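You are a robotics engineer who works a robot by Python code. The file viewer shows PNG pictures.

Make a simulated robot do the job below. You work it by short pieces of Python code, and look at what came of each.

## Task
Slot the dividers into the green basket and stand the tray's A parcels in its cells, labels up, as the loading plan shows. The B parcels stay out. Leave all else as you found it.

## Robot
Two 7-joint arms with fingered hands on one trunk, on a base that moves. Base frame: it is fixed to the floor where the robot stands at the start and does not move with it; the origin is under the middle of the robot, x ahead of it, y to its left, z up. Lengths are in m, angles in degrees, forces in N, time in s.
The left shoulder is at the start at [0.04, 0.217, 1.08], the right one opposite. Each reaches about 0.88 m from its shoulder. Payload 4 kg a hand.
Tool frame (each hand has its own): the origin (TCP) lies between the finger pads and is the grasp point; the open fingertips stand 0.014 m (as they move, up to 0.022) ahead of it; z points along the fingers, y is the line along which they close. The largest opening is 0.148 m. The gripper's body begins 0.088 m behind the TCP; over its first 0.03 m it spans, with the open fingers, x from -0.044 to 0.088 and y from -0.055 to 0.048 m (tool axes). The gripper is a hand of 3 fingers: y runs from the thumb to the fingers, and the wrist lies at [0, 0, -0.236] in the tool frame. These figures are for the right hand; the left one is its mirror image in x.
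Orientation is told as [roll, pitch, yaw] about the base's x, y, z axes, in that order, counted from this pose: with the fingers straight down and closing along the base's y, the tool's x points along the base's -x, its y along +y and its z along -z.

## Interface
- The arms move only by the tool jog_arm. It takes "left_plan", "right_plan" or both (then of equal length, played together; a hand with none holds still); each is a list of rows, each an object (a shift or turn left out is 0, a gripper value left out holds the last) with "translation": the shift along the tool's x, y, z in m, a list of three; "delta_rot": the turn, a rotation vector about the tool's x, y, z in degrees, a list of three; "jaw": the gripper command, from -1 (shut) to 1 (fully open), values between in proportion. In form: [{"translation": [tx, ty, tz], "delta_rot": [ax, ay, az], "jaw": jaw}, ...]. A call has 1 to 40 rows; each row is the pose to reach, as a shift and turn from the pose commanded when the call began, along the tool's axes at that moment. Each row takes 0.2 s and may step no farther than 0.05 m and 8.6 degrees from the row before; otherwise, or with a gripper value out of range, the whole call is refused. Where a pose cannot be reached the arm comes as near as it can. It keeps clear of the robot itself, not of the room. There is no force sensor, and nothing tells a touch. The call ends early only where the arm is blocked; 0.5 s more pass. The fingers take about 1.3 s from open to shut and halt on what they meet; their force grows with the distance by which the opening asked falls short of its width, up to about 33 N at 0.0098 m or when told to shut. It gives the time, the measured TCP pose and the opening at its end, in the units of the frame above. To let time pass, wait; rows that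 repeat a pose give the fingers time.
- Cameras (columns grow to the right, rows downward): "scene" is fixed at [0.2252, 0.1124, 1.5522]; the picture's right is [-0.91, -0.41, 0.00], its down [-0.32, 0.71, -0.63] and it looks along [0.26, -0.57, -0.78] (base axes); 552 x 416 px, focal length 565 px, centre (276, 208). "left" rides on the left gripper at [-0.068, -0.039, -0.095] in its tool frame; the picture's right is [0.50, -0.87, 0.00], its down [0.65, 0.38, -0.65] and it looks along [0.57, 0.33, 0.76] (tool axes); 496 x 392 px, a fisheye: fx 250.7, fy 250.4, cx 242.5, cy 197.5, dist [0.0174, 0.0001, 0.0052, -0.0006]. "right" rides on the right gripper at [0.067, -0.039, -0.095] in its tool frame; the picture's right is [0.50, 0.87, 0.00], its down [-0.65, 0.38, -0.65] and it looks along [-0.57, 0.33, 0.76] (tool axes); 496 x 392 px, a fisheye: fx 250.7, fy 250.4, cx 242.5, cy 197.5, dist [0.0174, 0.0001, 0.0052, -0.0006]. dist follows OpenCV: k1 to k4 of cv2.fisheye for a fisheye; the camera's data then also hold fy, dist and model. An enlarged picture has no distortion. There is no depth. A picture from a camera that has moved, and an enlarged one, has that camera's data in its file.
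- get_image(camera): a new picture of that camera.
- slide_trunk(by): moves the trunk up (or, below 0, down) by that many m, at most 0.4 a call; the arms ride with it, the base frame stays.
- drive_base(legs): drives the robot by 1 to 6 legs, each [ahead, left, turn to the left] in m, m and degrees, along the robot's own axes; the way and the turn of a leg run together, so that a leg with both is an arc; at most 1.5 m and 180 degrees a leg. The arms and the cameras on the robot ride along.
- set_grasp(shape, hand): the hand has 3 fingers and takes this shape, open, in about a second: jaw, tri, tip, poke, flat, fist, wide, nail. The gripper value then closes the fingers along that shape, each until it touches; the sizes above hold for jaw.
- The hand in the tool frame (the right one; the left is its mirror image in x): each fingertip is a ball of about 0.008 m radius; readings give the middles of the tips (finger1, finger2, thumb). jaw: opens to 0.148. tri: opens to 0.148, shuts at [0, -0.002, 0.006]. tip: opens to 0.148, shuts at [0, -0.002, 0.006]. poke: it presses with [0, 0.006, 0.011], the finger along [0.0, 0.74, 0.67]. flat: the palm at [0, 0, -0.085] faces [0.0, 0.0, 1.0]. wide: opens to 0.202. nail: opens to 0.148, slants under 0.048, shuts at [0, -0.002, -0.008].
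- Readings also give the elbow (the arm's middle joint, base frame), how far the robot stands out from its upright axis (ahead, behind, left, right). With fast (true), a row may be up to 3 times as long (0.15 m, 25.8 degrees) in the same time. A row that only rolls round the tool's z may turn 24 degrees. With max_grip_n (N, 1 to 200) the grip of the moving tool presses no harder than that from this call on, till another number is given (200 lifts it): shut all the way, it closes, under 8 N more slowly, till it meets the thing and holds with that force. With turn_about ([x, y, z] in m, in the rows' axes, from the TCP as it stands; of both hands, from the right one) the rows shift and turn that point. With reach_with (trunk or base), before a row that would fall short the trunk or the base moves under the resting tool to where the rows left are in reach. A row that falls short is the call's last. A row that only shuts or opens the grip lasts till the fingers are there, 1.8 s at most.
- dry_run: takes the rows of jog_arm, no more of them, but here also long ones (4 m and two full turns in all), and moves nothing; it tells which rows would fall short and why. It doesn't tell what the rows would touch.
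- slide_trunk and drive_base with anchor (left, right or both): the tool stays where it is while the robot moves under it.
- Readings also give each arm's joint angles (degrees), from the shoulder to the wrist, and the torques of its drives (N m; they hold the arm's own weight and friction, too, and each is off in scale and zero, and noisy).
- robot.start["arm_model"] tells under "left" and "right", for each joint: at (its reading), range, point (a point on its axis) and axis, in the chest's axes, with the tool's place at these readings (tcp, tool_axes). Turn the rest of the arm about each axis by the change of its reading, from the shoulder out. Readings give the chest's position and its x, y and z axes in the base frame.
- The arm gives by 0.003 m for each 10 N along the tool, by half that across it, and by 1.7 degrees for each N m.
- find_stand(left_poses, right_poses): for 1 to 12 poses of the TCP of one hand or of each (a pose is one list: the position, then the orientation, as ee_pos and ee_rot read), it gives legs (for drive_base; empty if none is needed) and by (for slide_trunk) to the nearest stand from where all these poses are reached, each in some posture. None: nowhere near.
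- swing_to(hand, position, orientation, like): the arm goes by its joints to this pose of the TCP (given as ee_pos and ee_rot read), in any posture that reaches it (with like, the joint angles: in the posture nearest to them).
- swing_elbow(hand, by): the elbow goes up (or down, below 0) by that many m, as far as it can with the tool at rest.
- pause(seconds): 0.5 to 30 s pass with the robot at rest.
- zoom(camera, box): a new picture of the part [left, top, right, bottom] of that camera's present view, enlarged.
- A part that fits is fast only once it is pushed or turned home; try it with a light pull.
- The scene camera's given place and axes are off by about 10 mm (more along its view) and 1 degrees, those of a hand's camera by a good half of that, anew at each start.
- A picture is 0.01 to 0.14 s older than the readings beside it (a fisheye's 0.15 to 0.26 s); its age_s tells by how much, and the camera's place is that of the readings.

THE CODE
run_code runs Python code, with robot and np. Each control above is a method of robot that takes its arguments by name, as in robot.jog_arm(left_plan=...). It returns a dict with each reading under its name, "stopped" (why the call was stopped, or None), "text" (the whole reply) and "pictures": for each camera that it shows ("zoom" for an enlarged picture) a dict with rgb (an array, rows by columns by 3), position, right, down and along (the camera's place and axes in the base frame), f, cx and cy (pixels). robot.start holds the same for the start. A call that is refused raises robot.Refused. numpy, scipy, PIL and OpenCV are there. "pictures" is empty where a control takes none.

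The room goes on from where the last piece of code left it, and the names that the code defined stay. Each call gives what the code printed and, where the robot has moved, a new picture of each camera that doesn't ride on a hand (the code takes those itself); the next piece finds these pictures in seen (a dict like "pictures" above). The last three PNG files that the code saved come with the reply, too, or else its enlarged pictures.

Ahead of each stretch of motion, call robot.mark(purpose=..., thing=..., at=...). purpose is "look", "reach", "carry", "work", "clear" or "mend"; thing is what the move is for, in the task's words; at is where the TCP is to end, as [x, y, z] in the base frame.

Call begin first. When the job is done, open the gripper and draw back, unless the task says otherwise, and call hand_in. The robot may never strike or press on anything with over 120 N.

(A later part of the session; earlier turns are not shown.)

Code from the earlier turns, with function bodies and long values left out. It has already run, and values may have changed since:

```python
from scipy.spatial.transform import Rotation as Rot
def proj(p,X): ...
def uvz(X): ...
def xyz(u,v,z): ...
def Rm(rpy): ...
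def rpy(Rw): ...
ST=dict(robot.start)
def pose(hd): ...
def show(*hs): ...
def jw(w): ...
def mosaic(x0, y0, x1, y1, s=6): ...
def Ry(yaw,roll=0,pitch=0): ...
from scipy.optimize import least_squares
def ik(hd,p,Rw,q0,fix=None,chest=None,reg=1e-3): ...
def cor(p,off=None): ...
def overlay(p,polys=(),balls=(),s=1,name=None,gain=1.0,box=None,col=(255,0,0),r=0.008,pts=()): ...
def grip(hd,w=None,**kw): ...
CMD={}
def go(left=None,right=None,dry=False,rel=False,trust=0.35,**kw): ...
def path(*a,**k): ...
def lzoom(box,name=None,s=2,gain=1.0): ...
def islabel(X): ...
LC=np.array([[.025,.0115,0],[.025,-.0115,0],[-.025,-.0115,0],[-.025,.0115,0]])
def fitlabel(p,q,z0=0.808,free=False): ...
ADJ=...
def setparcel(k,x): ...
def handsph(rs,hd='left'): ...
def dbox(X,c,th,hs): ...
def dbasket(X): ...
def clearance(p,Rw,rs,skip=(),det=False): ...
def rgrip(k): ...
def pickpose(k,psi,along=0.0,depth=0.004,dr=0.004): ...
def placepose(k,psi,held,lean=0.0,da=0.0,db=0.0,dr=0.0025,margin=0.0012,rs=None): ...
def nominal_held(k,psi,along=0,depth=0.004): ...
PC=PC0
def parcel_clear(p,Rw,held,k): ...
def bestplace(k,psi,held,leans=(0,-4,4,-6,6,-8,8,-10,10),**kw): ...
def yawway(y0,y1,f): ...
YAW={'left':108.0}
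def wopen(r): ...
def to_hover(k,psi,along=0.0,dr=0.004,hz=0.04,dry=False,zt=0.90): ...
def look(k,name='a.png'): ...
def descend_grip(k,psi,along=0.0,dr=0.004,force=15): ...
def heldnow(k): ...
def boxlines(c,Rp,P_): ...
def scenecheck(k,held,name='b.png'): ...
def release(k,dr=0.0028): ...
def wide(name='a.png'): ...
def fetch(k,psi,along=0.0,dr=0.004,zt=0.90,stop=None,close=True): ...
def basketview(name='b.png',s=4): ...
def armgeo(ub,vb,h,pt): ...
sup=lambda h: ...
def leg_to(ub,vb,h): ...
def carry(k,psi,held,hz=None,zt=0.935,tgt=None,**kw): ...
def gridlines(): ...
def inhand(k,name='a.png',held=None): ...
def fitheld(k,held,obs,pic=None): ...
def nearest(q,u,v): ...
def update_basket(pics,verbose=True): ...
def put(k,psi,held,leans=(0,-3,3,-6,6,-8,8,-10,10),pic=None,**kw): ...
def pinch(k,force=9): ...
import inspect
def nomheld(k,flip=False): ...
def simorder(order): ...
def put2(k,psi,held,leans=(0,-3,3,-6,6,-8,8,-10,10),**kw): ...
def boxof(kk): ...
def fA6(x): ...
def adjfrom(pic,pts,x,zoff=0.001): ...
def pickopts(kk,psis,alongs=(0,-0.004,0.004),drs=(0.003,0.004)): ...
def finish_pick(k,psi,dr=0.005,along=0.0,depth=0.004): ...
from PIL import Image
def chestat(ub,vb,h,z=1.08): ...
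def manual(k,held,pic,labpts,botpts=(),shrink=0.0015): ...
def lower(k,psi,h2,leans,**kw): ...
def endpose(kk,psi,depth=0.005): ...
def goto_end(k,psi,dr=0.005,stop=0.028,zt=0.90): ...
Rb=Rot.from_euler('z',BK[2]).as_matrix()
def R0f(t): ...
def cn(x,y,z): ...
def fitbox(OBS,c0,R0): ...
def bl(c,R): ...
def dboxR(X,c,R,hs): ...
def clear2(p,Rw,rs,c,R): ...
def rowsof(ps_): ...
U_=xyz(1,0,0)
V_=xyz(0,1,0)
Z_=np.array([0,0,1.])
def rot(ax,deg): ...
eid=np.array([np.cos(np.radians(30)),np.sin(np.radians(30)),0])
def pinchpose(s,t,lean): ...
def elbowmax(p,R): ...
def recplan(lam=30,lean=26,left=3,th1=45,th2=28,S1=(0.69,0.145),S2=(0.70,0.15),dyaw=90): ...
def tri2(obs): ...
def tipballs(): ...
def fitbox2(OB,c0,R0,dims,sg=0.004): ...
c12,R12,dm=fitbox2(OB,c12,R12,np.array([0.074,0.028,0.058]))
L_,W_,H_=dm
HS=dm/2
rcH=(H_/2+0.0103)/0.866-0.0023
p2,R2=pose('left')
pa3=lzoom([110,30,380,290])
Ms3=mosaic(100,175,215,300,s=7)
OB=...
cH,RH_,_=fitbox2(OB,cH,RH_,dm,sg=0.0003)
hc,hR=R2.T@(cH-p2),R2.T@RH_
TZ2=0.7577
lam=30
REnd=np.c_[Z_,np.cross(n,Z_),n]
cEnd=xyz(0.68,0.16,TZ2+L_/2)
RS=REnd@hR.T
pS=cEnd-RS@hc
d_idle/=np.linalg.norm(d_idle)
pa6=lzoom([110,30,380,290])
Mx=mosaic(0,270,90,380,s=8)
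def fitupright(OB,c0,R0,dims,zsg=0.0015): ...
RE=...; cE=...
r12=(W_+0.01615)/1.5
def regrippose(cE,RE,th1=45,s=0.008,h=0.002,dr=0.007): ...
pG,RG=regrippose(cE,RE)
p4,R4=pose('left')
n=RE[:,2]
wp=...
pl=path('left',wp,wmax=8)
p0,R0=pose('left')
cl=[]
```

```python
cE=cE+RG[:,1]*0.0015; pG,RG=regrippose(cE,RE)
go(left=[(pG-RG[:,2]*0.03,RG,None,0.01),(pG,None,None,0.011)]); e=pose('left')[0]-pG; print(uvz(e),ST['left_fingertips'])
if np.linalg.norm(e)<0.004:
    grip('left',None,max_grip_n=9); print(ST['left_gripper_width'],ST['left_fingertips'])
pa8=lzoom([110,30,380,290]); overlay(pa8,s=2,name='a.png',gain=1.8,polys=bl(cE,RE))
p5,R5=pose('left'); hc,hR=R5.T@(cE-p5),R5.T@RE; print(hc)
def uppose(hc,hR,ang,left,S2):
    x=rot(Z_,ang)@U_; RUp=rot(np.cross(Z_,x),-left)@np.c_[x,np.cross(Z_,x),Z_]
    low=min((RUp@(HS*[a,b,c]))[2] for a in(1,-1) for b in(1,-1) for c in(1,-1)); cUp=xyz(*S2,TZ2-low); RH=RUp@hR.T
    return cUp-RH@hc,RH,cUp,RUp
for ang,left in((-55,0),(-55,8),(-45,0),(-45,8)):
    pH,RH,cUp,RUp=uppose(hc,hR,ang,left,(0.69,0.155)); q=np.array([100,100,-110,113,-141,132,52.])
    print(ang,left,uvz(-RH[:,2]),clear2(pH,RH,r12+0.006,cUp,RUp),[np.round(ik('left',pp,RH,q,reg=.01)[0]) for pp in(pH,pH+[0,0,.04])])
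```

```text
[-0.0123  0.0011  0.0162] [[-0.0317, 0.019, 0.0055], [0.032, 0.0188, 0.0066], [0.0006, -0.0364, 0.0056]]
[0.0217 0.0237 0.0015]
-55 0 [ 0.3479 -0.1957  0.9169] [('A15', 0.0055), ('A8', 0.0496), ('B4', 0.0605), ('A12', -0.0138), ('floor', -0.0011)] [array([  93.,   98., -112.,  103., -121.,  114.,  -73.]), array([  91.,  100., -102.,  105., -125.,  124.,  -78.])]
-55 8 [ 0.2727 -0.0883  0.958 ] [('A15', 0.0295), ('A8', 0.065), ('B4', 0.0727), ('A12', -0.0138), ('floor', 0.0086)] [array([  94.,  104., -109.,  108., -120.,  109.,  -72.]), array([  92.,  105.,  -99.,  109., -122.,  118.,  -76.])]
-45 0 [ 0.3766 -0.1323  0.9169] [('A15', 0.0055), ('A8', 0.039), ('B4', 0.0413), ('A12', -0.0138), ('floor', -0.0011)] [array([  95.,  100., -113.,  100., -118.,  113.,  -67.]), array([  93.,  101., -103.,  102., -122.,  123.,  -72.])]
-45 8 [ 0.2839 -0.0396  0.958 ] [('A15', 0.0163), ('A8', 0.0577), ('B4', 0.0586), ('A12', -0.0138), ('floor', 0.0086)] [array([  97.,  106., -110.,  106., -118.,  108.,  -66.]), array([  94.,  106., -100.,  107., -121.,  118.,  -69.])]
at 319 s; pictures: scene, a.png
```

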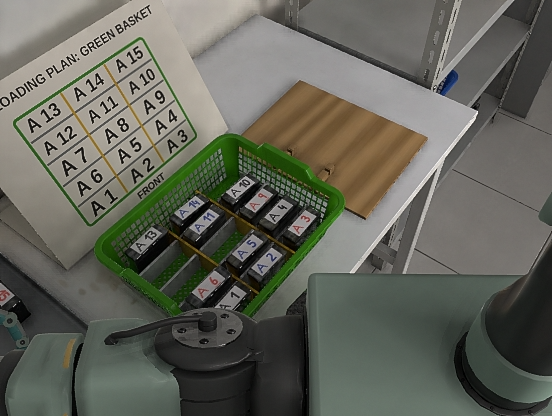

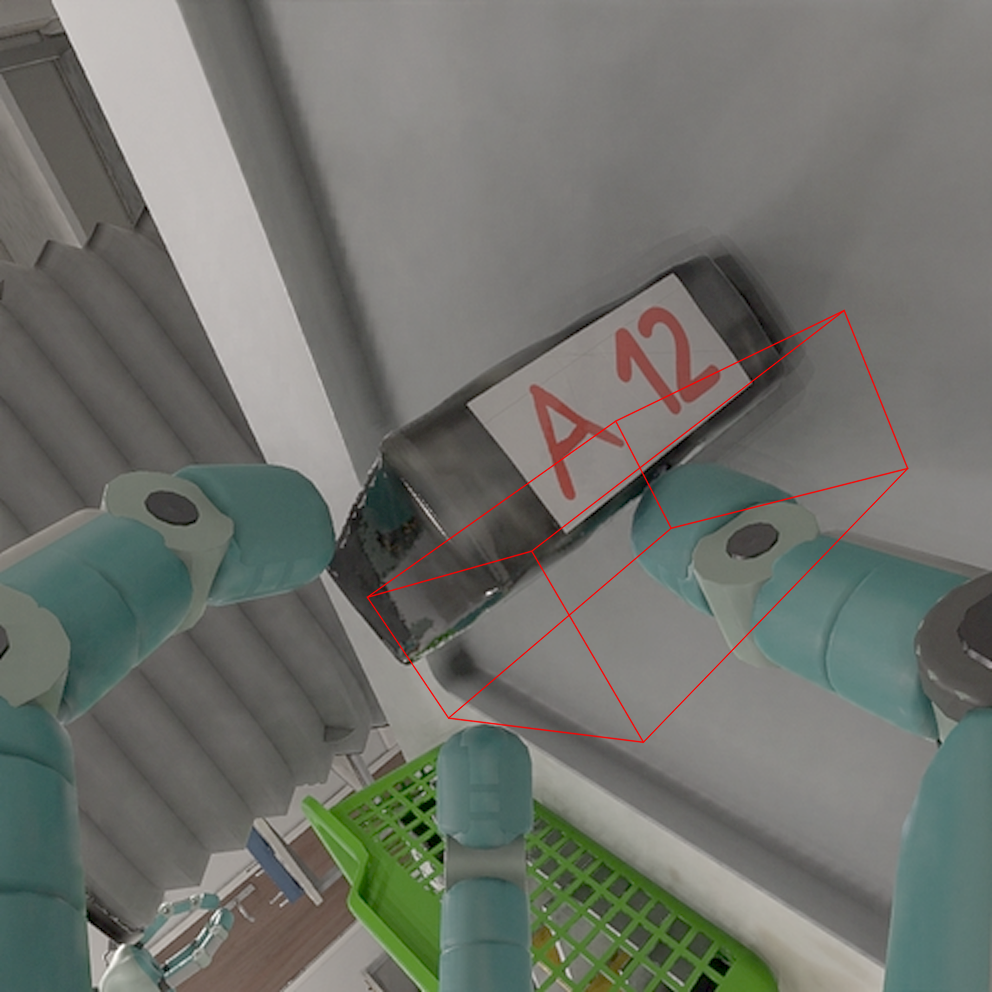

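```python
show('left'); print('target',uvz(pG),rpy(RG)); print('CMD',CMD.get('left') and (uvz(CMD['left'][0]),rpy(CMD['left'][1])))
print(RG, RE, U_,V_,Z_)
print(ST['text'] if 'text' in ST else '')
```

```text
left xyz [0.6903, 0.0079, 0.8255] uvz [0.6728 0.1548 0.8255] rot [45.6, -12.1, 90.8] w 0.0591 q [59.3, 99.3, -86.9, 85.6, -98.9, 126.3, 7.4] elbow [0.6288 0.293  1.108 ]
t 318.7 stopped None base [0.1423, -0.0745, -65.5] chest [0.1412, -0.0775, 1.0923]
target [0.6851 0.1536 0.8093] [ 0.     45.     16.2572]
CMD None
[[ 0.3708 -0.4203 -0.8282]
 [-0.525  -0.8304  0.1864]
 [-0.7661  0.3657 -0.5286]] [[ 0.    0.28  0.96]
 [ 0.   -0.96  0.28]
 [ 1.    0.    0.  ]] [ 0.977 -0.213  0.   ] [0.213 0.977 0.   ] [0. 0. 1.]
clock: 0.0
left_ee_pos: [0.5183, -0.0478, 0.9243]
left_ee_rot: [0.0, 0.0, 0.0]
left_gripper_width: 0.1479
left_shape: jaw
left_fingertips: [[-0.0706, 0.0411, 0.006], [0.072, 0.0413, 0.0067], [-0.0002, -0.0817, 0.0059]]
left_joint angles: [103.3, 3.5, -95.3, 75.8, -110.7, 107.9, -53.0]
left_joint torques: [16.02, 1.78, 4.62, -1.28, -0.07, 0.26, -0.07]
left_elbow: [0.3939, 0.2111, 1.1617]
right_ee_pos: [0.1644, -0.5875, 0.9126]
right_ee_rot: [0.0, 0.0, -0.1]
right_gripper_width: 0.148
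right_shape: jaw
right_fingertips: [[0.0717, 0.041, 0.0053], [-0.0714, 0.0413, 0.0063], [0.0004, -0.0817, 0.0059]]
right_joint angles: [90.3, 25.3, 76.1, 116.9, 37.9, 128.0, -98.6]
right_joint torques: [11.16, 0.24, -6.4, -0.88, 0.14, 0.04, -0.05]
right_elbow: [0.3599, -0.3977, 1.0884]
trunk travel left (down, up): [-0.25, 0.256]
robot x, y, heading: [0.0017, 0.0018, -0.3]
stands out: [0.612, 0.276, 0.278, 0.679]
chest position: [0.0055, -0.0023, 1.0801]
chest axes: [[1.0, 0.0, -0.0044], [0.0, 1.0, 0.002], [0.0044, -0.002, 1.0]]
at 319 s; pictures: none, as the robot has not moved
```

```python
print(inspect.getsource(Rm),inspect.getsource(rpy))
R0=np.diag([-1.,1,-1]); CMD.clear()
import types,dis
used={}
def gl(code):
    s={i.argval for i in dis.get_instructions(code) if i.opname=='LOAD_GLOBAL'}
    for c in code.co_consts:
        if isinstance(c,types.CodeType): s|=gl(c)
    return s
core=['zoom','ray','proj','uvz','xyz','Rm','rpy','upd','pose','show','jw','path','_path','go','mosaic','crop','Ry','fk','ik','camof','cor','overlay','grip','B','bfr','lzoom','quads','onlabel','islabel','fitlabel','survey','setparcel','handsph','dbox','dbasket','clearance','rgrip','pickpose','placepose','parcel_clear','bestplace','look','inhand','heldnow','carry','boxlines','scenecheck','put2','release','wide','fetch','pinch','basketview','gridlines','fitheld','update_basket','finish_pick','lower','manual','clear2','elbowmax','endpose','goto_end']
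for fn in core:
    for nme in gl(globals()[fn].__code__):
        v=globals().get(nme)
        if v is not None and not callable(v) and not isinstance(v,types.ModuleType): used.setdefault(nme,[]).append(fn)
for nme,fs in used.items(): print(nme,fs[:4],str(globals()[nme])[:90].replace('\n',' '))
p5,R5=pose('left'); print(rpy(R5),uvz(-R5[:,2]),'camera',uvz(p5+R5@[-.074,-.043,-.103]),clear2(p5,R5,0.0365,cE,RE))
pa9=lzoom([110,30,380,290]); full=robot.get_image(camera='left')['pictures']['left']
overlay(pa9,s=2,name='a.png',gain=1.8,polys=bl(cE,RE)); Image.fromarray(full['rgb'].astype(np.uint8)).resize((992,784)).save('b.png')
Mx=mosaic(0,260,90,380,s=8); overlay(Mx,name='c.png',gain=1.8,polys=boxof('A15'))
```

```text
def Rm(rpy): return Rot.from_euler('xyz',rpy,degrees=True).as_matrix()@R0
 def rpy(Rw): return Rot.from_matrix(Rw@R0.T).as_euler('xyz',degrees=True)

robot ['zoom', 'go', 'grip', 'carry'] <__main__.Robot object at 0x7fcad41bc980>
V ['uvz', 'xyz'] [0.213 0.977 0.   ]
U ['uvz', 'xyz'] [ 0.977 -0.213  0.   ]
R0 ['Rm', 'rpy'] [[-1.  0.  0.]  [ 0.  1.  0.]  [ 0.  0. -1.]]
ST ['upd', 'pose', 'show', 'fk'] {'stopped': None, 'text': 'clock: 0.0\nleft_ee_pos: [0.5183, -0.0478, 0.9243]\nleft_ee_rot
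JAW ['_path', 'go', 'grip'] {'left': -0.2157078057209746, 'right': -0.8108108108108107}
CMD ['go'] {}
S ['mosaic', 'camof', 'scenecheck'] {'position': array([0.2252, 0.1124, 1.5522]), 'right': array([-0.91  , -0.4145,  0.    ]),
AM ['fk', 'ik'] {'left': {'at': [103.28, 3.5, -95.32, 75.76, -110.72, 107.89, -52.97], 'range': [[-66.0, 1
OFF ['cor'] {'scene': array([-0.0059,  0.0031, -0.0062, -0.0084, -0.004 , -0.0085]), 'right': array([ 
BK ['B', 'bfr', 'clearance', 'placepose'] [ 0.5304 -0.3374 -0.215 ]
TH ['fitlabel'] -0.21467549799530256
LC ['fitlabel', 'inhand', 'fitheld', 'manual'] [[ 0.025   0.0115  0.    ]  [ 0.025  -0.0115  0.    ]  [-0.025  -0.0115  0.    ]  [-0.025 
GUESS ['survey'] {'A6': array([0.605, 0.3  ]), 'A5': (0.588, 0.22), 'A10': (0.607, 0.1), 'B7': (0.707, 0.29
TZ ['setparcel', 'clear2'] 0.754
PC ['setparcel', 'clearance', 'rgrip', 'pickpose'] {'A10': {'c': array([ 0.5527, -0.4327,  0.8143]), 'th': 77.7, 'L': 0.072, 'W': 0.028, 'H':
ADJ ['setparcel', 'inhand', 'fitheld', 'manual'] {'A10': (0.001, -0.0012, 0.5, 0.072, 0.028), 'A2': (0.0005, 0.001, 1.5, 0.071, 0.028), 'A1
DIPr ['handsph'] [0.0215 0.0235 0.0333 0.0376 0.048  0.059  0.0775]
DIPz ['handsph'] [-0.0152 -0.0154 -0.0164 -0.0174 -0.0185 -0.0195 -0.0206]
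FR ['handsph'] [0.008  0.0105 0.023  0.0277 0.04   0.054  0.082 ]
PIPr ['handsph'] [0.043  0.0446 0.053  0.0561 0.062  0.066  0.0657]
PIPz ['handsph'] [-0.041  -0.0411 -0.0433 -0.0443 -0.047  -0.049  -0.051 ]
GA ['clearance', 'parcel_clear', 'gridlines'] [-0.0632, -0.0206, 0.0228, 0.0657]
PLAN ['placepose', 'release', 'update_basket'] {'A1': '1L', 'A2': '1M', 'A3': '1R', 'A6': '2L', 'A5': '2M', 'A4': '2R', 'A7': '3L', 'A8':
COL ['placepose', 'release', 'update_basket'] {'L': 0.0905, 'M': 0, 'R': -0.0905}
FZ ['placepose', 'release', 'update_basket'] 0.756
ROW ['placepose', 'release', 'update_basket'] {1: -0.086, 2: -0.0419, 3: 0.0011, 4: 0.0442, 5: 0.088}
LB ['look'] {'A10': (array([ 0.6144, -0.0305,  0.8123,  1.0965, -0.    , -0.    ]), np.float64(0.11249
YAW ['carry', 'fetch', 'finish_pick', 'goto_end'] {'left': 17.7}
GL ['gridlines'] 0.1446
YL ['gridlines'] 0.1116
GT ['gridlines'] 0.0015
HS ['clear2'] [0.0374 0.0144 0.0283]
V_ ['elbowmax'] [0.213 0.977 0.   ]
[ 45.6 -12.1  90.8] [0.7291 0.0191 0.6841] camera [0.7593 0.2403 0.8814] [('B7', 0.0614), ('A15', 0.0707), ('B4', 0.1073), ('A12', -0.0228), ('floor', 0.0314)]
at 319 s; pictures: a.png, b.png, c.png
```

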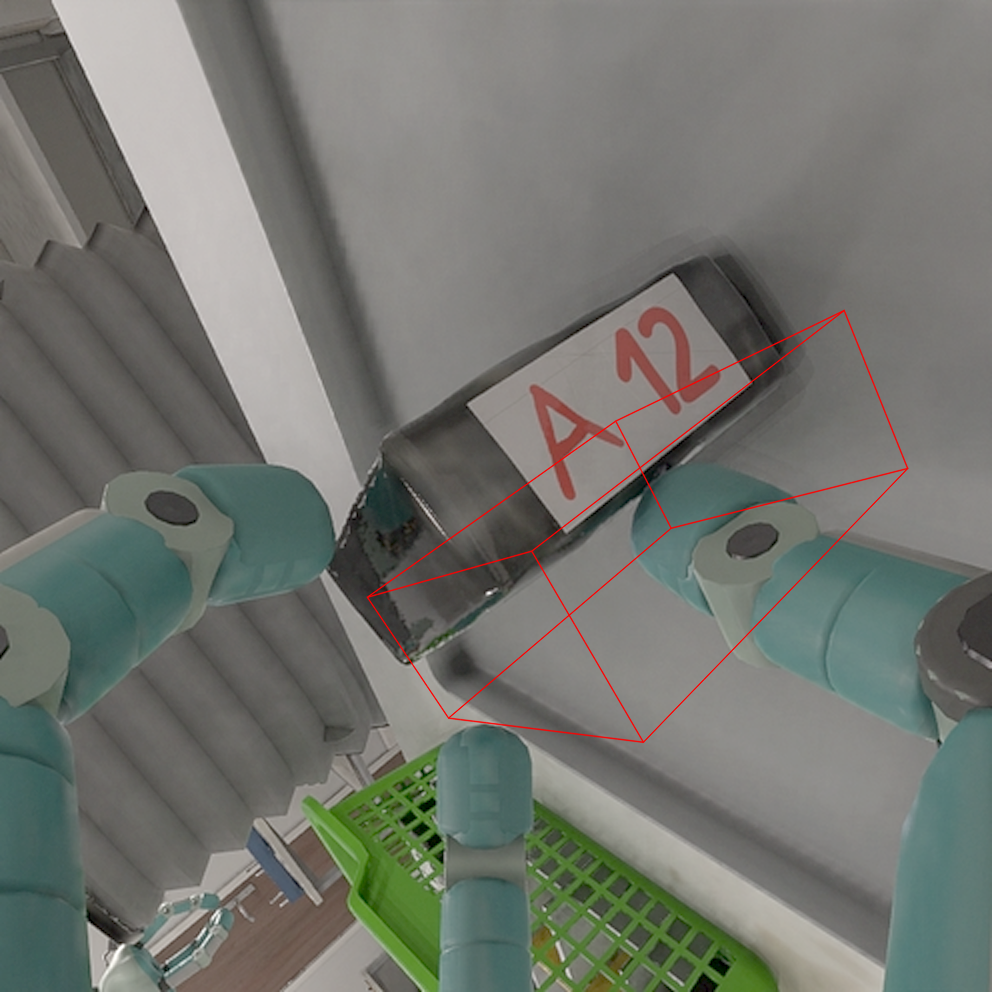

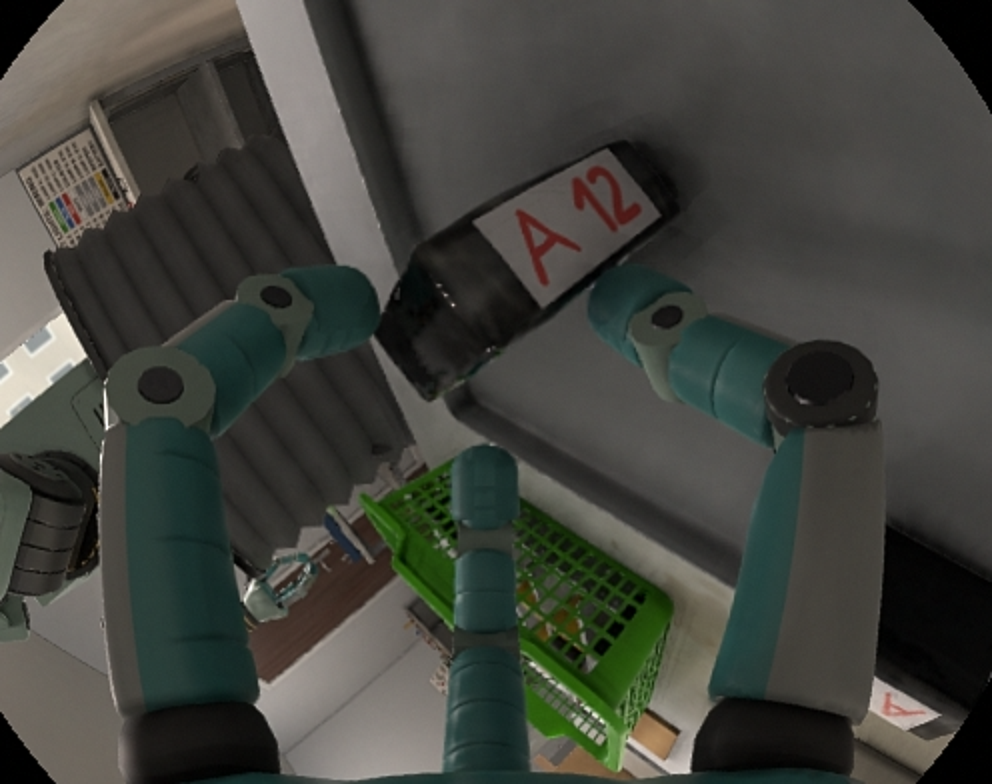

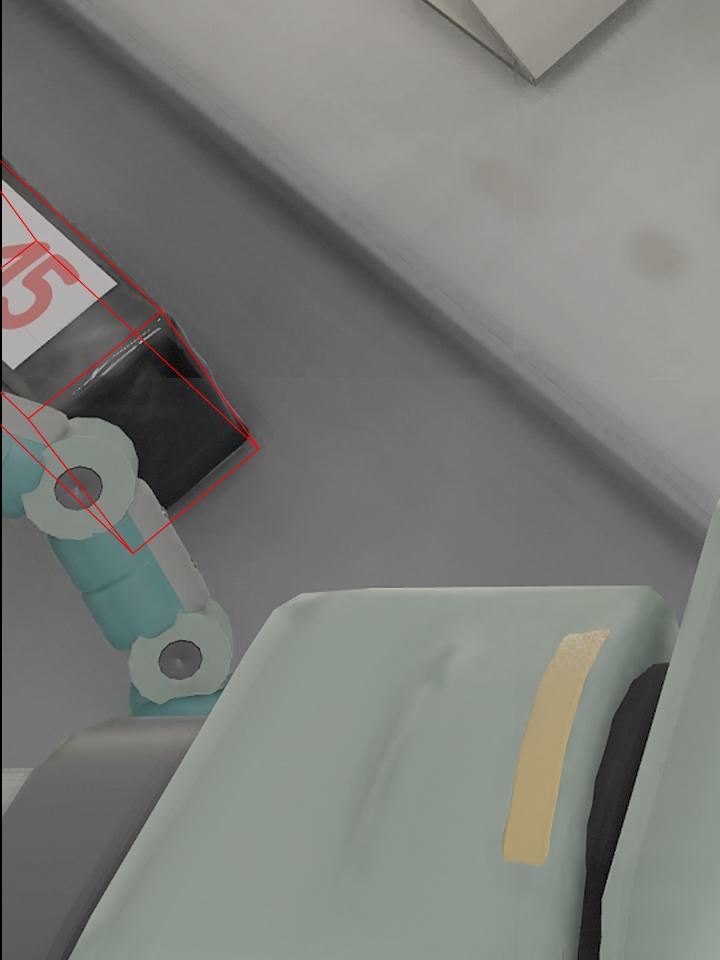

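```python
def fit12(pic,labpts,corners,c0,Rs):
    q_=cor(pic); a_=ADJ['A12']
    # label in the box frame (x towards the A end, so the sense of the tray's ADJ is reversed)
    lab_=np.array([Rot.from_euler('z',-a_[2],degrees=True).as_matrix()@(x_-[a_[0],a_[1],0]) for x_ in LC])*[-1,-1,1]+[0,0,H_/2]
    def f(x_):
        Rr=Rot.from_rotvec(x_[3:]).as_matrix()@Rs; r_=[]
        for (u_,v_),(sx,sy) in labpts:
            m=lab_[np.argmax(lab_[:,0]*sx+lab_[:,1]*sy)]; X=x_[:3]+Rr@m; r_+=list((proj(q_,X)[0]-[u_/2,v_/2])*np.linalg.norm(X-q_['position'])/q_['f']*2500)
        for (u_,v_),m in corners:
            X=x_[:3]+Rr@(np.array(m)*(dm/2-0.0012)); r_+=list((proj(q_,X)[0]-[u_/2,v_/2])*np.linalg.norm(X-q_['position'])/q_['f']*1000)
        return r_
    s_=least_squares(f,np.r_[c0,0,0,0],x_scale=[.001]*3+[.02]*3); print(np.round(s_.fun,1)); return s_.x[:3],Rot.from_rotvec(s_.x[3:]).as_matrix()@Rs
for yy in(1,-1): print(yy,proj(cor(pa9),cE+RE@(dm/2*[1,yy,1]))[0]*2)
cN,RN=fit12(pa9,[((467,403),(1,-1)),((674,273),(-1,-1)),((752,381),(-1,1)),((567,532),(1,1))],[((383,440),(1,-1,1)),((505,592),(1,1,1)),((408,665),(1,1,-1)),((330,570),(1,-1,-1)),((708,253),(-1,-1,1)),((785,352),(-1,1,1))],cE,RE)
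print(uvz(cN),[uvz(RN[:,i]) for i in range(3)],'lowest',min((cN+RN@(HS*[a_,b_,c_]))[2] for a_ in(1,-1) for b_ in(1,-1) for c_ in(1,-1)))
print(clear2(p5,R5,0.0365,cN,RN),[ (R5.T@(cN-p5))])
s_=handsph(0.0365); X_=s_[:,:3]@R5.T+p5; d_=dboxR(X_,cN,RN,HS)-s_[:,3]; print([round(float(d_[i*28:(i+1)*28].min()),4) for i in range(3)])
overlay(pa9,s=2,name='a.png',gain=1.8,polys=bl(cN,RN))
```

```text
1 [643.4331 742.2341]
-1 [531.7339 551.1617]
[-0.7  1.2 -1.3 -0.2  1.4 -0.8  0.5  0.5  0.7 -2.   0.2 -1.4  0.1  0.  -0.  -1.4 -1.5 -0.7  0.9  3.7]
[0.6615 0.1687 0.7938] [array([-0.0116,  0.0122,  0.9999]), array([ 0.68  , -0.733 ,  0.0169]), array([0.7331, 0.6801, 0.0002])] lowest 0.7561710819903913
[('B7', 0.0614), ('A15', 0.0707), ('B4', 0.1073), ('A12', -0.0003), ('floor', 0.0314)] [array([-0.0091, -0.019 ,  0.0297])]
[0.0165, 0.0022, -0.0003]
at 319 s; pictures: a.png
```

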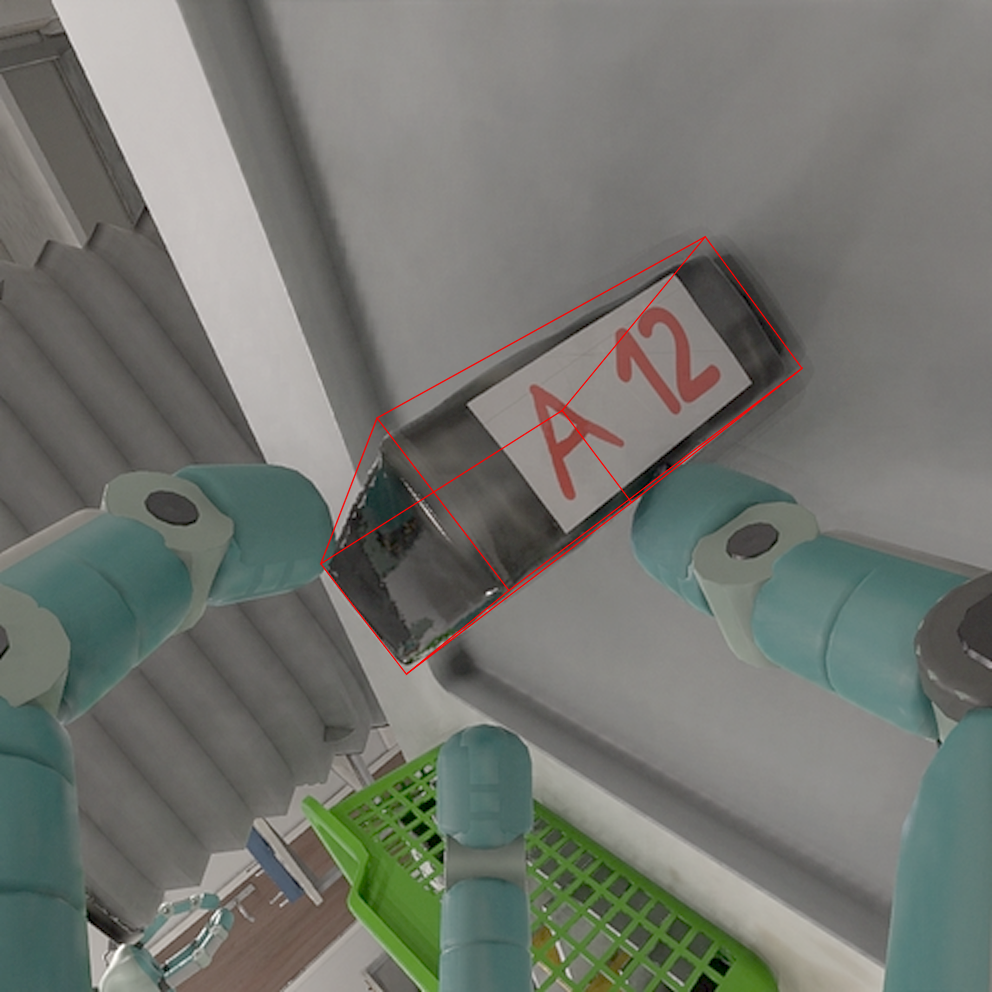

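```python
nn=RN[:,2].copy(); nn[2]=0; nn/=np.linalg.norm(nn)
RE=np.c_[Z_,np.cross(nn,Z_),nn]; cE=np.r_[cN[:2],TZ2+L_/2]+RE[:,1]*0.0006
pG,RG=regrippose(cE,RE); print(uvz(pG),rpy(RG),clear2(pG,RG,r12+0.007,cE,RE),elbowmax(pG-RG[:,2]*0.05,RG))
def checkpath(wp,c,R,**kw):
    rows_=path('left',wp,start=CMD.get('left',pose('left')),**kw); pz,Rz=CMD.get('left',pose('left')); cl=[]
    for row in rows_:
        pp=pz+Rz@np.array(row['translation']); RR=Rz@Rot.from_rotvec(np.radians(row['delta_rot'])).as_matrix(); rr=(row['jaw']+1)/2*0.148/2+0.008
        c_=clear2(pp,RR,rr,c,R); cl.append((min(x[1] for x in c_),elbowmax(pp,RR)[0]))
    print(np.round(cl,3).T); return np.array(cl)
wp=[(p5+RE[:,1]*0.004+[0,0,0.004],None,None,0.005),(p5+RE[:,1]*0.006+[0,0,0.03]+nn*0.025,None,None,0.015),(pG-RG[:,2]*0.066,RG,jw(wopen(r12+0.007)),0.02),(pG-RG[:,2]*0.046,None,None,0.015),(pG-RG[:,2]*0.043,None,None,0.002)]
cl=checkpath(wp,cE,RE,wmax=8)
if cl[1:,0].min()>0.002 and cl[:,1].max()<0.386 and go(left=wp+[(pG,None)],dry=True,wmax=8):
    go(left=wp,wmax=8); YAW['left']=30.; show('left'); print(uvz(pose('left')[0]-(pG-RG[:,2]*0.043)))
    pa7=lzoom([110,30,380,290]); overlay(pa7,s=2,name='a.png',gain=1.8,polys=bl(cE,RE))
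```

```text
[0.6595 0.179  0.8066] [-0.     45.     30.5547] [('B7', 0.0182), ('A15', 0.0713), ('B12', 0.0785), ('A12', 0.0044), ('floor', 0.0154)] (0.371, 0.532)
[[0.001 0.003 0.007 0.013 0.017 0.018 0.02  0.02  0.021 0.021 0.021 0.02  0.02  0.021 0.016 0.008 0.006 0.006]
 [0.308 0.306 0.305 0.303 0.311 0.321 0.33  0.338 0.345 0.352 0.358 0.362 0.366 0.368 0.37  0.372 0.372 0.372]]
every row is in reach
left xyz [0.7091, 0.0502, 0.8353] uvz [0.6821 0.2001 0.8353] rot [-0.2, 44.9, 30.3] w 0.0591 q [77.3, 114.8, -104.4, 81.2, -78.8, 111.8, -75.0] elbow [0.5517 0.36   1.1143]
t 322.6 stopped None base [0.1423, -0.0745, -65.5] chest [0.1398, -0.0755, 1.094]
[ 0.0004  0.0005 -0.0017]
at 323 s; pictures: scene, a.png
```

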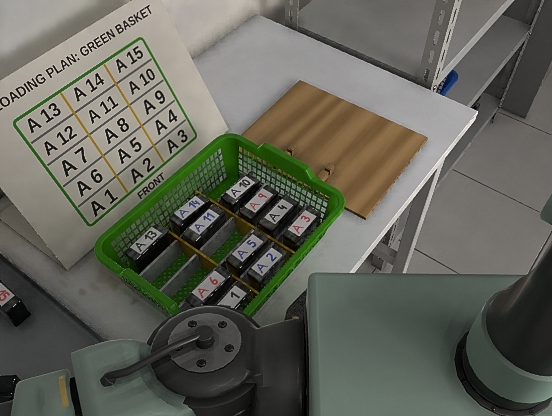

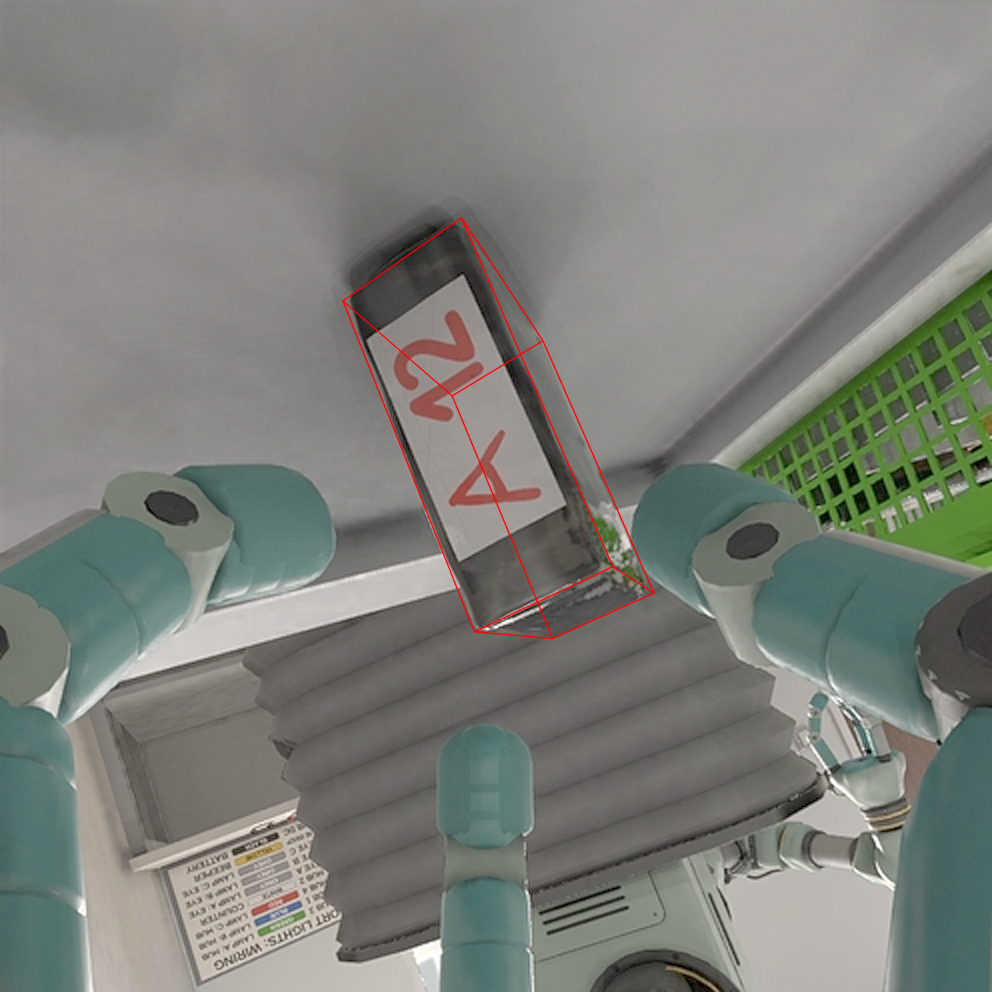

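```python
go(left=[(pG-RG[:,2]*0.03,RG,None,0.01),(pG,None,None,0.011)]); e=pose('left')[0]-pG; print(uvz(e),ST['left_fingertips'])
if np.linalg.norm(e)<0.004:
    grip('left',None,max_grip_n=9); print(ST['left_gripper_width'],ST['left_fingertips'])
pa8=lzoom([110,30,380,290]); overlay(pa8,s=2,name='a.png',gain=1.8,polys=bl(cE,RE))
p5,R5=pose('left'); hc,hR=R5.T@(cE-p5),R5.T@RE; print(hc)
for ang,left in((-55,0),(-55,8),(-45,0),(-45,8)):
    pH,RH,cUp,RUp=uppose(hc,hR,ang,left,(0.69,0.155)); q=np.array([100,100,-110,113,-141,132,52.])
    print(ang,left,uvz(-RH[:,2]),clear2(pH,RH,r12+0.006,cUp,RUp),[np.round(ik('left',pp,RH,q,reg=.01)[0]) for pp in(pH,pH+[0,0,.04])])
```

```text
[-0.0006  0.0001 -0.0009] [[-0.0317, 0.019, 0.0055], [0.032, 0.0188, 0.0066], [0.0006, -0.0364, 0.0056]]
0.0429 [[-0.021, 0.0135, 0.0051], [0.0227, 0.0137, 0.0052], [0.0001, -0.0317, 0.0054]]
[-0.0038 -0.0103  0.011 ]
-55 0 [ 0.4074 -0.5794  0.7059] [('A15', 0.0235), ('basket', 0.0775), ('B7', 0.1043), ('A12', 0.0033), ('floor', 0.0006)] [array([  91.,   85., -118.,  101., -136.,  138.,   52.]), array([  99.,   88., -117.,  104., -149.,  155.,   40.])]
-55 8 [ 0.3471 -0.4933  0.7976] [('A15', 0.0378), ('basket', 0.0917), ('B7', 0.104), ('A12', 0.0033), ('floor', 0.01)] [array([  95.,   91., -116.,  107., -137.,  135.,   55.]), array([  95.,   93., -108.,  109., -147.,  151.,   43.])]
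-45 0 [ 0.5019 -0.4999  0.7059] [('A15', 0.0145), ('basket', 0.0908), ('A8', 0.092), ('A12', 0.0033), ('floor', 0.0006)] [array([  90.,   86., -117.,   96., -130.,  136.,   56.]), array([  97.,   88., -115.,   98., -143.,  153.,   45.])]
-45 8 [ 0.4275 -0.4255  0.7976] [('A15', 0.0236), ('B7', 0.0993), ('basket', 0.102), ('A12', 0.0033), ('floor', 0.01)] [array([  95.,   92., -116.,  102., -132.,  133.,   60.]), array([  97.,   94., -109.,  104., -142.,  149.,   50.])]
at 326 s; pictures: scene, a.png
```

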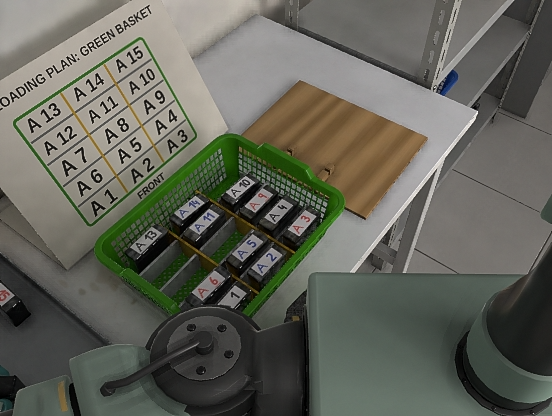

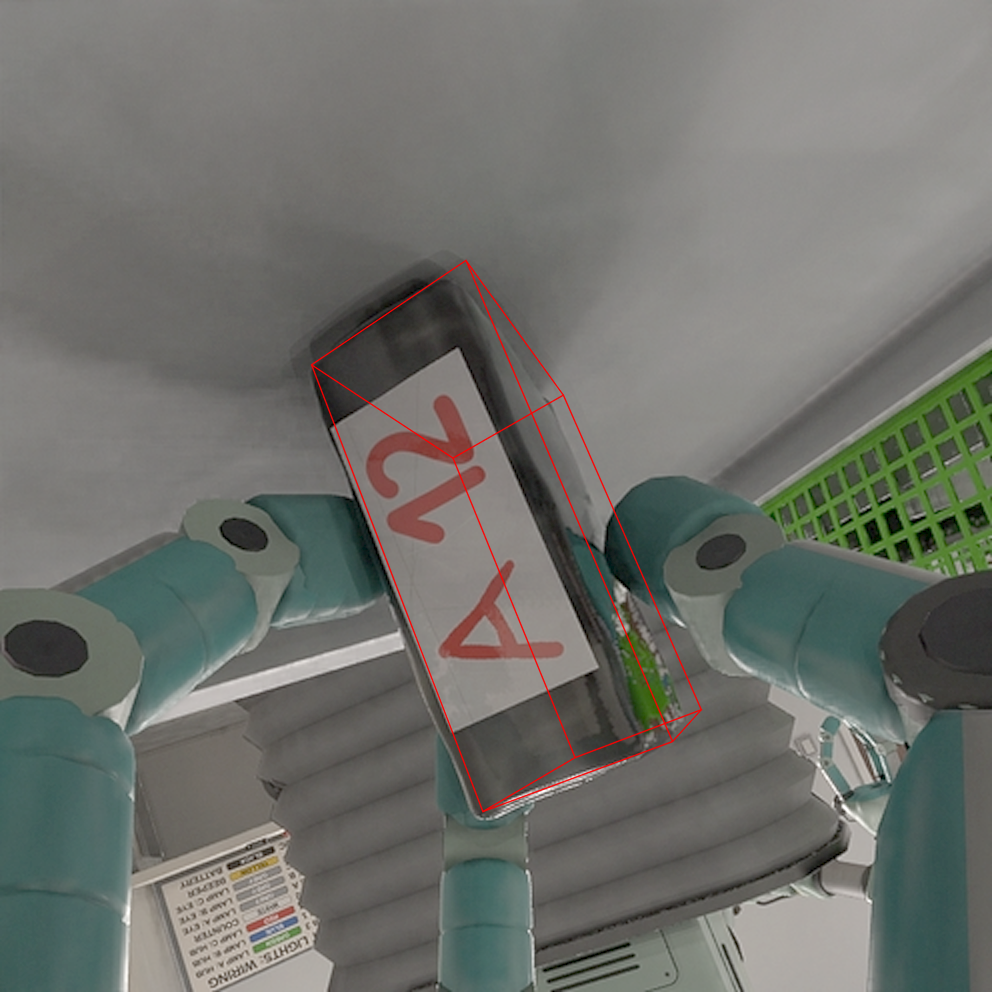

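```python
pH,RH,cUp,RUp=uppose(hc,hR,-48,10,(0.69,0.155))
wp=[(p5+[0,0,0.028],None,None,0.014),(pH+[0,0,0.034],RH,None,0.02),(pH+[0,0,0.012],None,None,0.012),(pH+[0,0,0.009],None,None,0.002)]
rows_=path('left',wp,start=CMD['left'],wmax=7); pz,Rz=CMD['left']; out=[]
for row in rows_:
    pp=pz+Rz@np.array(row['translation']); RR=Rz@Rot.from_rotvec(np.radians(row['delta_rot'])).as_matrix()
    low=min((pp+RR@(hc+hR@(HS*[a_,b_,c_])))[2] for a_ in(1,-1) for b_ in(1,-1) for c_ in(1,-1))-TZ2
    out.append((low,clearance(pp,RR,0.03,('A12',)),elbowmax(pp,RR)[0]))
out=np.array(out); print(np.round(out,3).T)
if out[1:,0].min()>0.004 and out[:,1].min()>0.01 and out[:,2].max()<0.386 and go(left=wp+[(pH,None)],dry=True,wmax=7):
    go(left=wp,wmax=7); YAW['left']=120.; show('left'); print(ST['left_fingertips'],uvz(pose('left')[0]-pH))
    p6,R6=pose('left'); pa8=lzoom([110,30,380,290]); overlay(pa8,s=2,name='a.png',gain=1.8,polys=bl(p6+R6@hc,R6@hR))
```

```text
[[0.008 0.021 0.026 0.023 0.02  0.017 0.015 0.014 0.013 0.013 0.013 0.014 0.015 0.017 0.019 0.022 0.026 0.03  0.032 0.023 0.013 0.01  0.009]
 [0.022 0.025 0.03  0.035 0.04  0.046 0.053 0.06  0.067 0.074 0.073 0.073 0.073 0.073 0.073 0.069 0.062 0.054 0.044 0.038 0.034 0.033 0.033]
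 [0.378 0.38  0.382 0.384 0.386 0.386 0.385 0.383 0.38  0.376 0.37  0.363 0.354 0.345 0.334 0.322 0.31  0.297 0.284 0.282 0.281 0.281 0.28 ]]
at 326 s; pictures: none, as the robot has not moved
```

```python
wp=[(p5+xyz(0.002,-0.002,0.012),None,None,0.012),(p5+xyz(0.025,-0.02,0.032),None,None,0.018),(pH+[0,0,0.036],RH,None,0.02),(pH+[0,0,0.012],None,None,0.012),(pH+[0,0,0.009],None,None,0.002)]
rows_=path('left',wp,start=CMD['left'],wmax=7); pz,Rz=CMD['left']; out=[]
for row in rows_:
    pp=pz+Rz@np.array(row['translation']); RR=Rz@Rot.from_rotvec(np.radians(row['delta_rot'])).as_matrix()
    low=min((pp+RR@(hc+hR@(HS*[a_,b_,c_])))[2] for a_ in(1,-1) for b_ in(1,-1) for c_ in(1,-1))-TZ2
    out.append((low,clearance(pp,RR,0.03,('A12',)),elbowmax(pp,RR)[0]))
out=np.array(out); print(np.round(out,3).T)
if out[1:,0].min()>0.004 and out[:,1].min()>0.01 and out[:,2].max()<0.386 and go(left=wp+[(pH,None)],dry=True,wmax=7):
    go(left=wp,wmax=7); YAW['left']=120.; show('left'); print(ST['left_fingertips'],uvz(pose('left')[0]-pH))
    p6,R6=pose('left'); pa8=lzoom([110,30,380,290]); overlay(pa8,s=2,name='a.png',gain=1.8,polys=bl(p6+R6@hc,R6@hR))
```

```text
[[0.006 0.017 0.027 0.03  0.026 0.023 0.021 0.019 0.017 0.016 0.016 0.016 0.017 0.018 0.02  0.022 0.025 0.028 0.032 0.034 0.024 0.013 0.01  0.009]
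 [0.023 0.03  0.043 0.05  0.053 0.057 0.059 0.059 0.059 0.06  0.061 0.062 0.063 0.065 0.066 0.068 0.065 0.059 0.053 0.044 0.038 0.034 0.033 0.033]
 [0.378 0.375 0.369 0.368 0.371 0.373 0.374 0.374 0.373 0.37  0.366 0.361 0.354 0.346 0.337 0.327 0.317 0.305 0.294 0.283 0.282 0.281 0.281 0.28 ]]
every row is in reach
left xyz [0.7018, -0.0095, 0.8085] uvz [0.6877 0.1402 0.8085] rot [0.4, -35.1, 119.1] w 0.0401 q [58.5, 94.2, -79.1, 106.5, -129.6, 129.4, 60.8] elbow [0.6455 0.2685 1.102 ]
t 330.9 stopped None base [0.1423, -0.0745, -65.5] chest [0.1399, -0.0771, 1.0971]
[[-0.0171, 0.011, 0.0039], [0.0186, 0.0105, 0.0036], [0.0001, -0.0317, 0.0054]] [-0.001  -0.0009  0.0096]
at 331 s; pictures: scene, a.png
```

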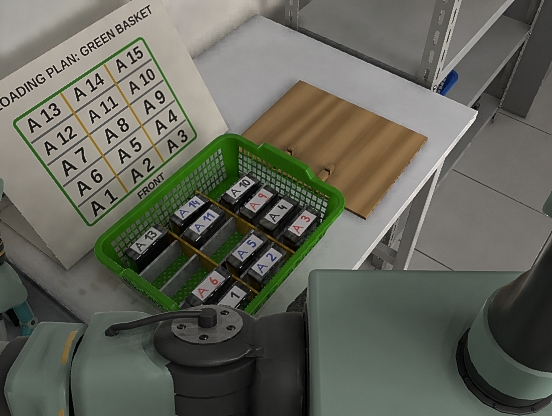

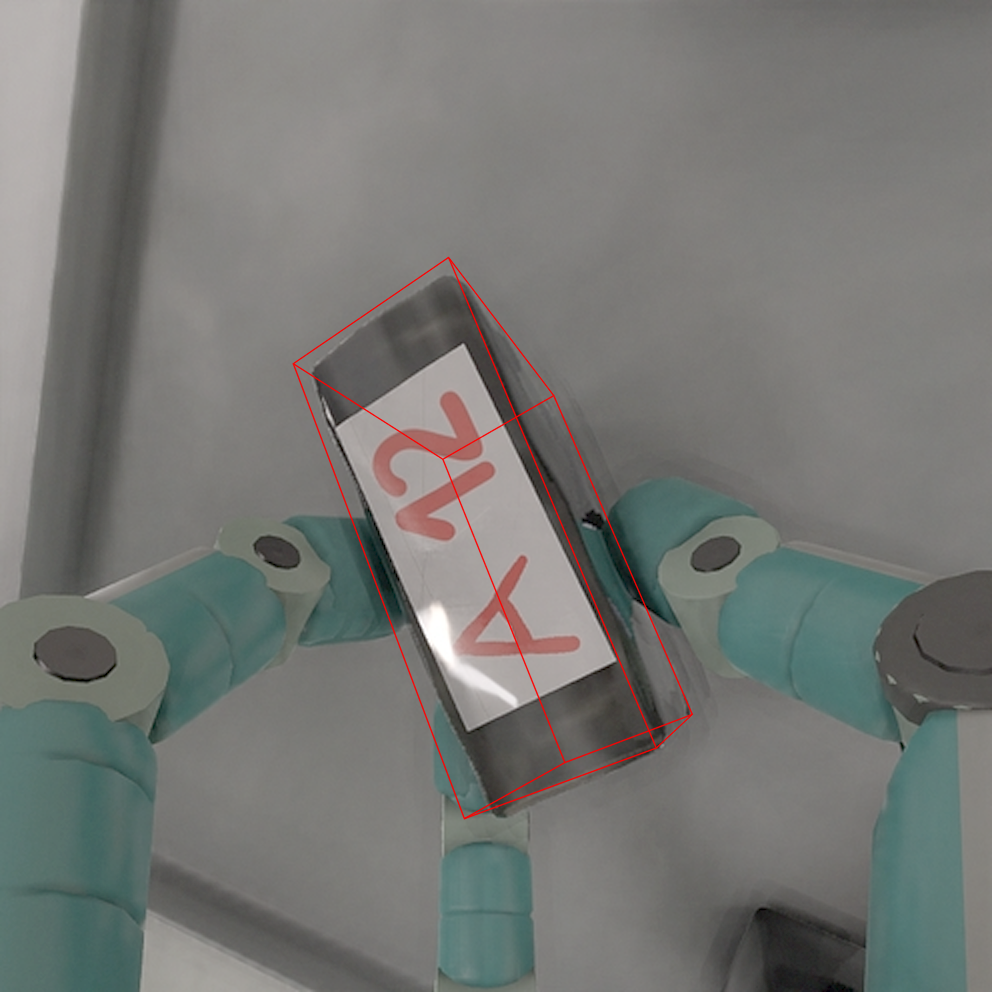

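```python
go(left=[(pH+[0,0,0.003],RH,None,0.004),(pH,None,None,0.002)]); print(uvz(pose('left')[0]-pH),ST['left_fingertips'])
grip('left',wopen(r12+0.006)); print(ST['left_gripper_width'],ST['left_fingertips'])
xU=RUp[:,0].copy(); xU[2]=0; xU/=np.linalg.norm(xU); RU=np.c_[xU,np.cross(Z_,xU),Z_]; cU=np.r_[cUp[:2],TZ2+H_/2]+xU*0.005
pa8=lzoom([110,30,380,290]); overlay(pa8,s=2,name='a.png',gain=1.8,polys=bl(cU,RU))
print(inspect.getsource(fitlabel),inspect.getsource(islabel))
```

```text
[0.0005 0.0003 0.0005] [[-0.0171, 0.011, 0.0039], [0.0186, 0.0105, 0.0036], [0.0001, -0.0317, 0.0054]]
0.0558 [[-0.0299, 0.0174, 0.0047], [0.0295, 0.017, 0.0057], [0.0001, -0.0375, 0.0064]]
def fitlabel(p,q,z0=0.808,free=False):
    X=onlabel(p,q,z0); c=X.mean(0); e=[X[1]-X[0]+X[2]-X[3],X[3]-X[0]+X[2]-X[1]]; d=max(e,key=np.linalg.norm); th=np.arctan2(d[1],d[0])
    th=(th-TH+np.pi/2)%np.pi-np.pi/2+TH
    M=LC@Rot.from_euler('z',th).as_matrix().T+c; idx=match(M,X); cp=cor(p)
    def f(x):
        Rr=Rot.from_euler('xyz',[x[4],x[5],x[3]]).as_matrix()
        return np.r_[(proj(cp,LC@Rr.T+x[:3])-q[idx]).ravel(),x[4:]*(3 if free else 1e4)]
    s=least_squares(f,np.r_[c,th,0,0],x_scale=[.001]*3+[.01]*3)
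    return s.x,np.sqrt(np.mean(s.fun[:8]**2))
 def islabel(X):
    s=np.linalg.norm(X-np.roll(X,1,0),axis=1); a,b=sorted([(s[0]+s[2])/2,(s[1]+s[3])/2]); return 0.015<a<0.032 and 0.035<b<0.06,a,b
at 333 s; pictures: scene, a.png
```

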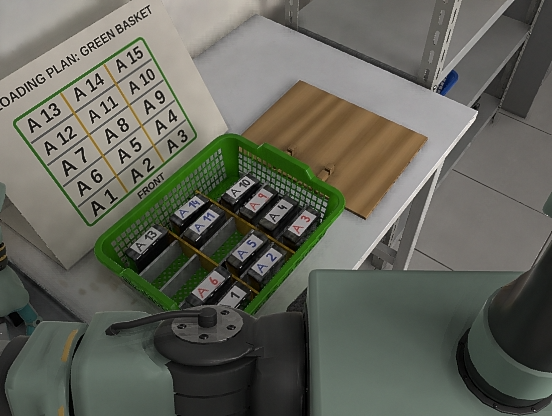

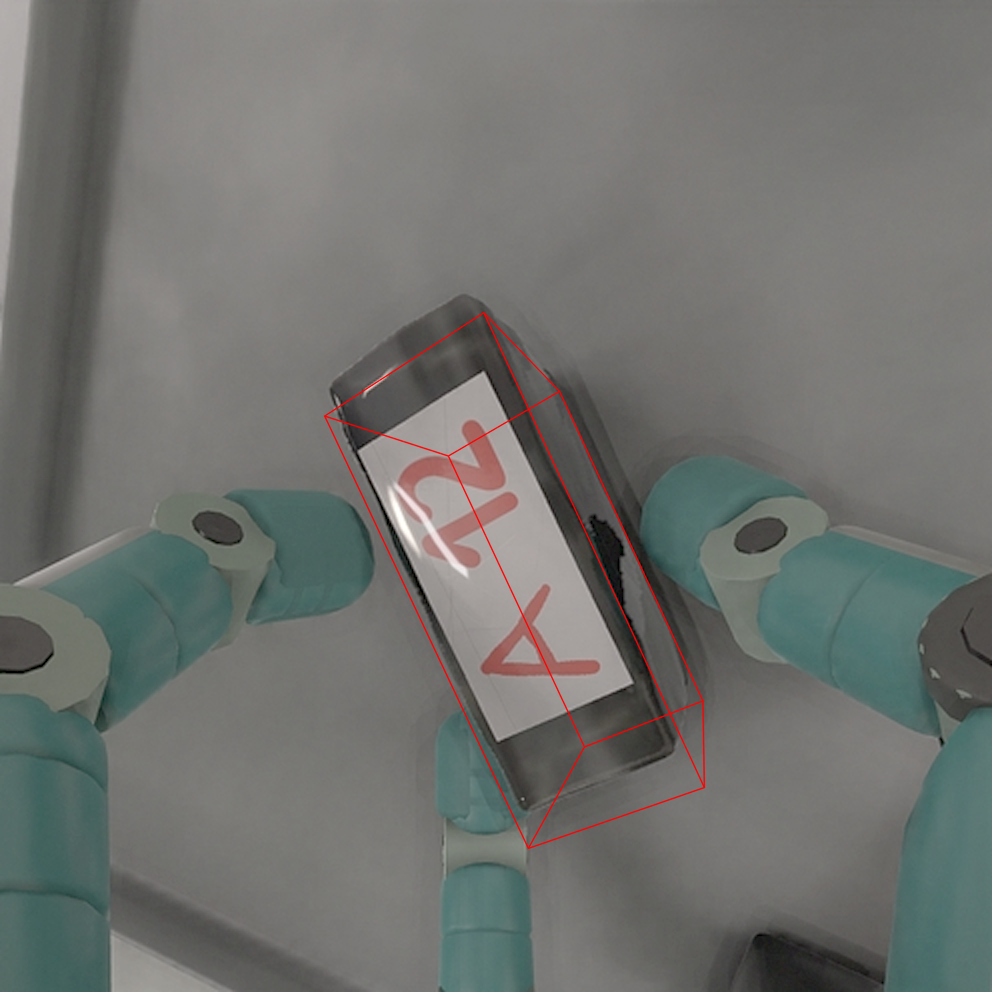

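```python
xl,el=fitlabel(pa8,np.array([[484,372],[358,449],[499,743],[635,684]])/2,0.814); print(uvz(xl[:3]),np.degrees(xl[3]),el)
# the label's reading direction is now opposite to the fitted angle, so its offsets turn with it
ADJ['A12']=(0.0004,-0.0010,-1.5,0.0748,0.0285)
setparcel('A12',xl); PC['A12']['where']='tray'; PC['A12']['H']=0.0566; print(PC['A12'])
overlay(pa8,s=2,name='a.png',gain=1.8,polys=boxof('A12'))
p,Rw,y,r=pickpose('A12',120,depth=0.008,dr=0.006); print(uvz(p),y,elbowmax(p,Rw),clearance(p,Rw,r,(),True))
cB=PC['A12']['c']-[0,0,H_/2]; RB=rot(Z_,PC['A12']['th'])
wp=[(p,Rw,None,0.004)]; cl=checkpath(wp,cB,RB,wmax=7)
```

```text
[0.6898 0.155  0.8145] -59.66329180764186 0.49914234379334943
{'c': array([0.7064, 0.0037, 0.8145]), 'th': np.float64(-61.16329180764186), 'L': 0.0748, 'W': 0.0285, 'H': 0.0566, 'where': 'tray'}
[0.6824 0.148  0.8065] 118.83670819235815 (0.379, 0.35) [('A12', 0.0037), ('A15', 0.0577), ('B7', 0.0868)]
[[0.003 0.003 0.003 0.003 0.004 0.004 0.004]
 [0.288 0.306 0.324 0.341 0.357 0.372 0.379]]
at 333 s; pictures: a.png
```

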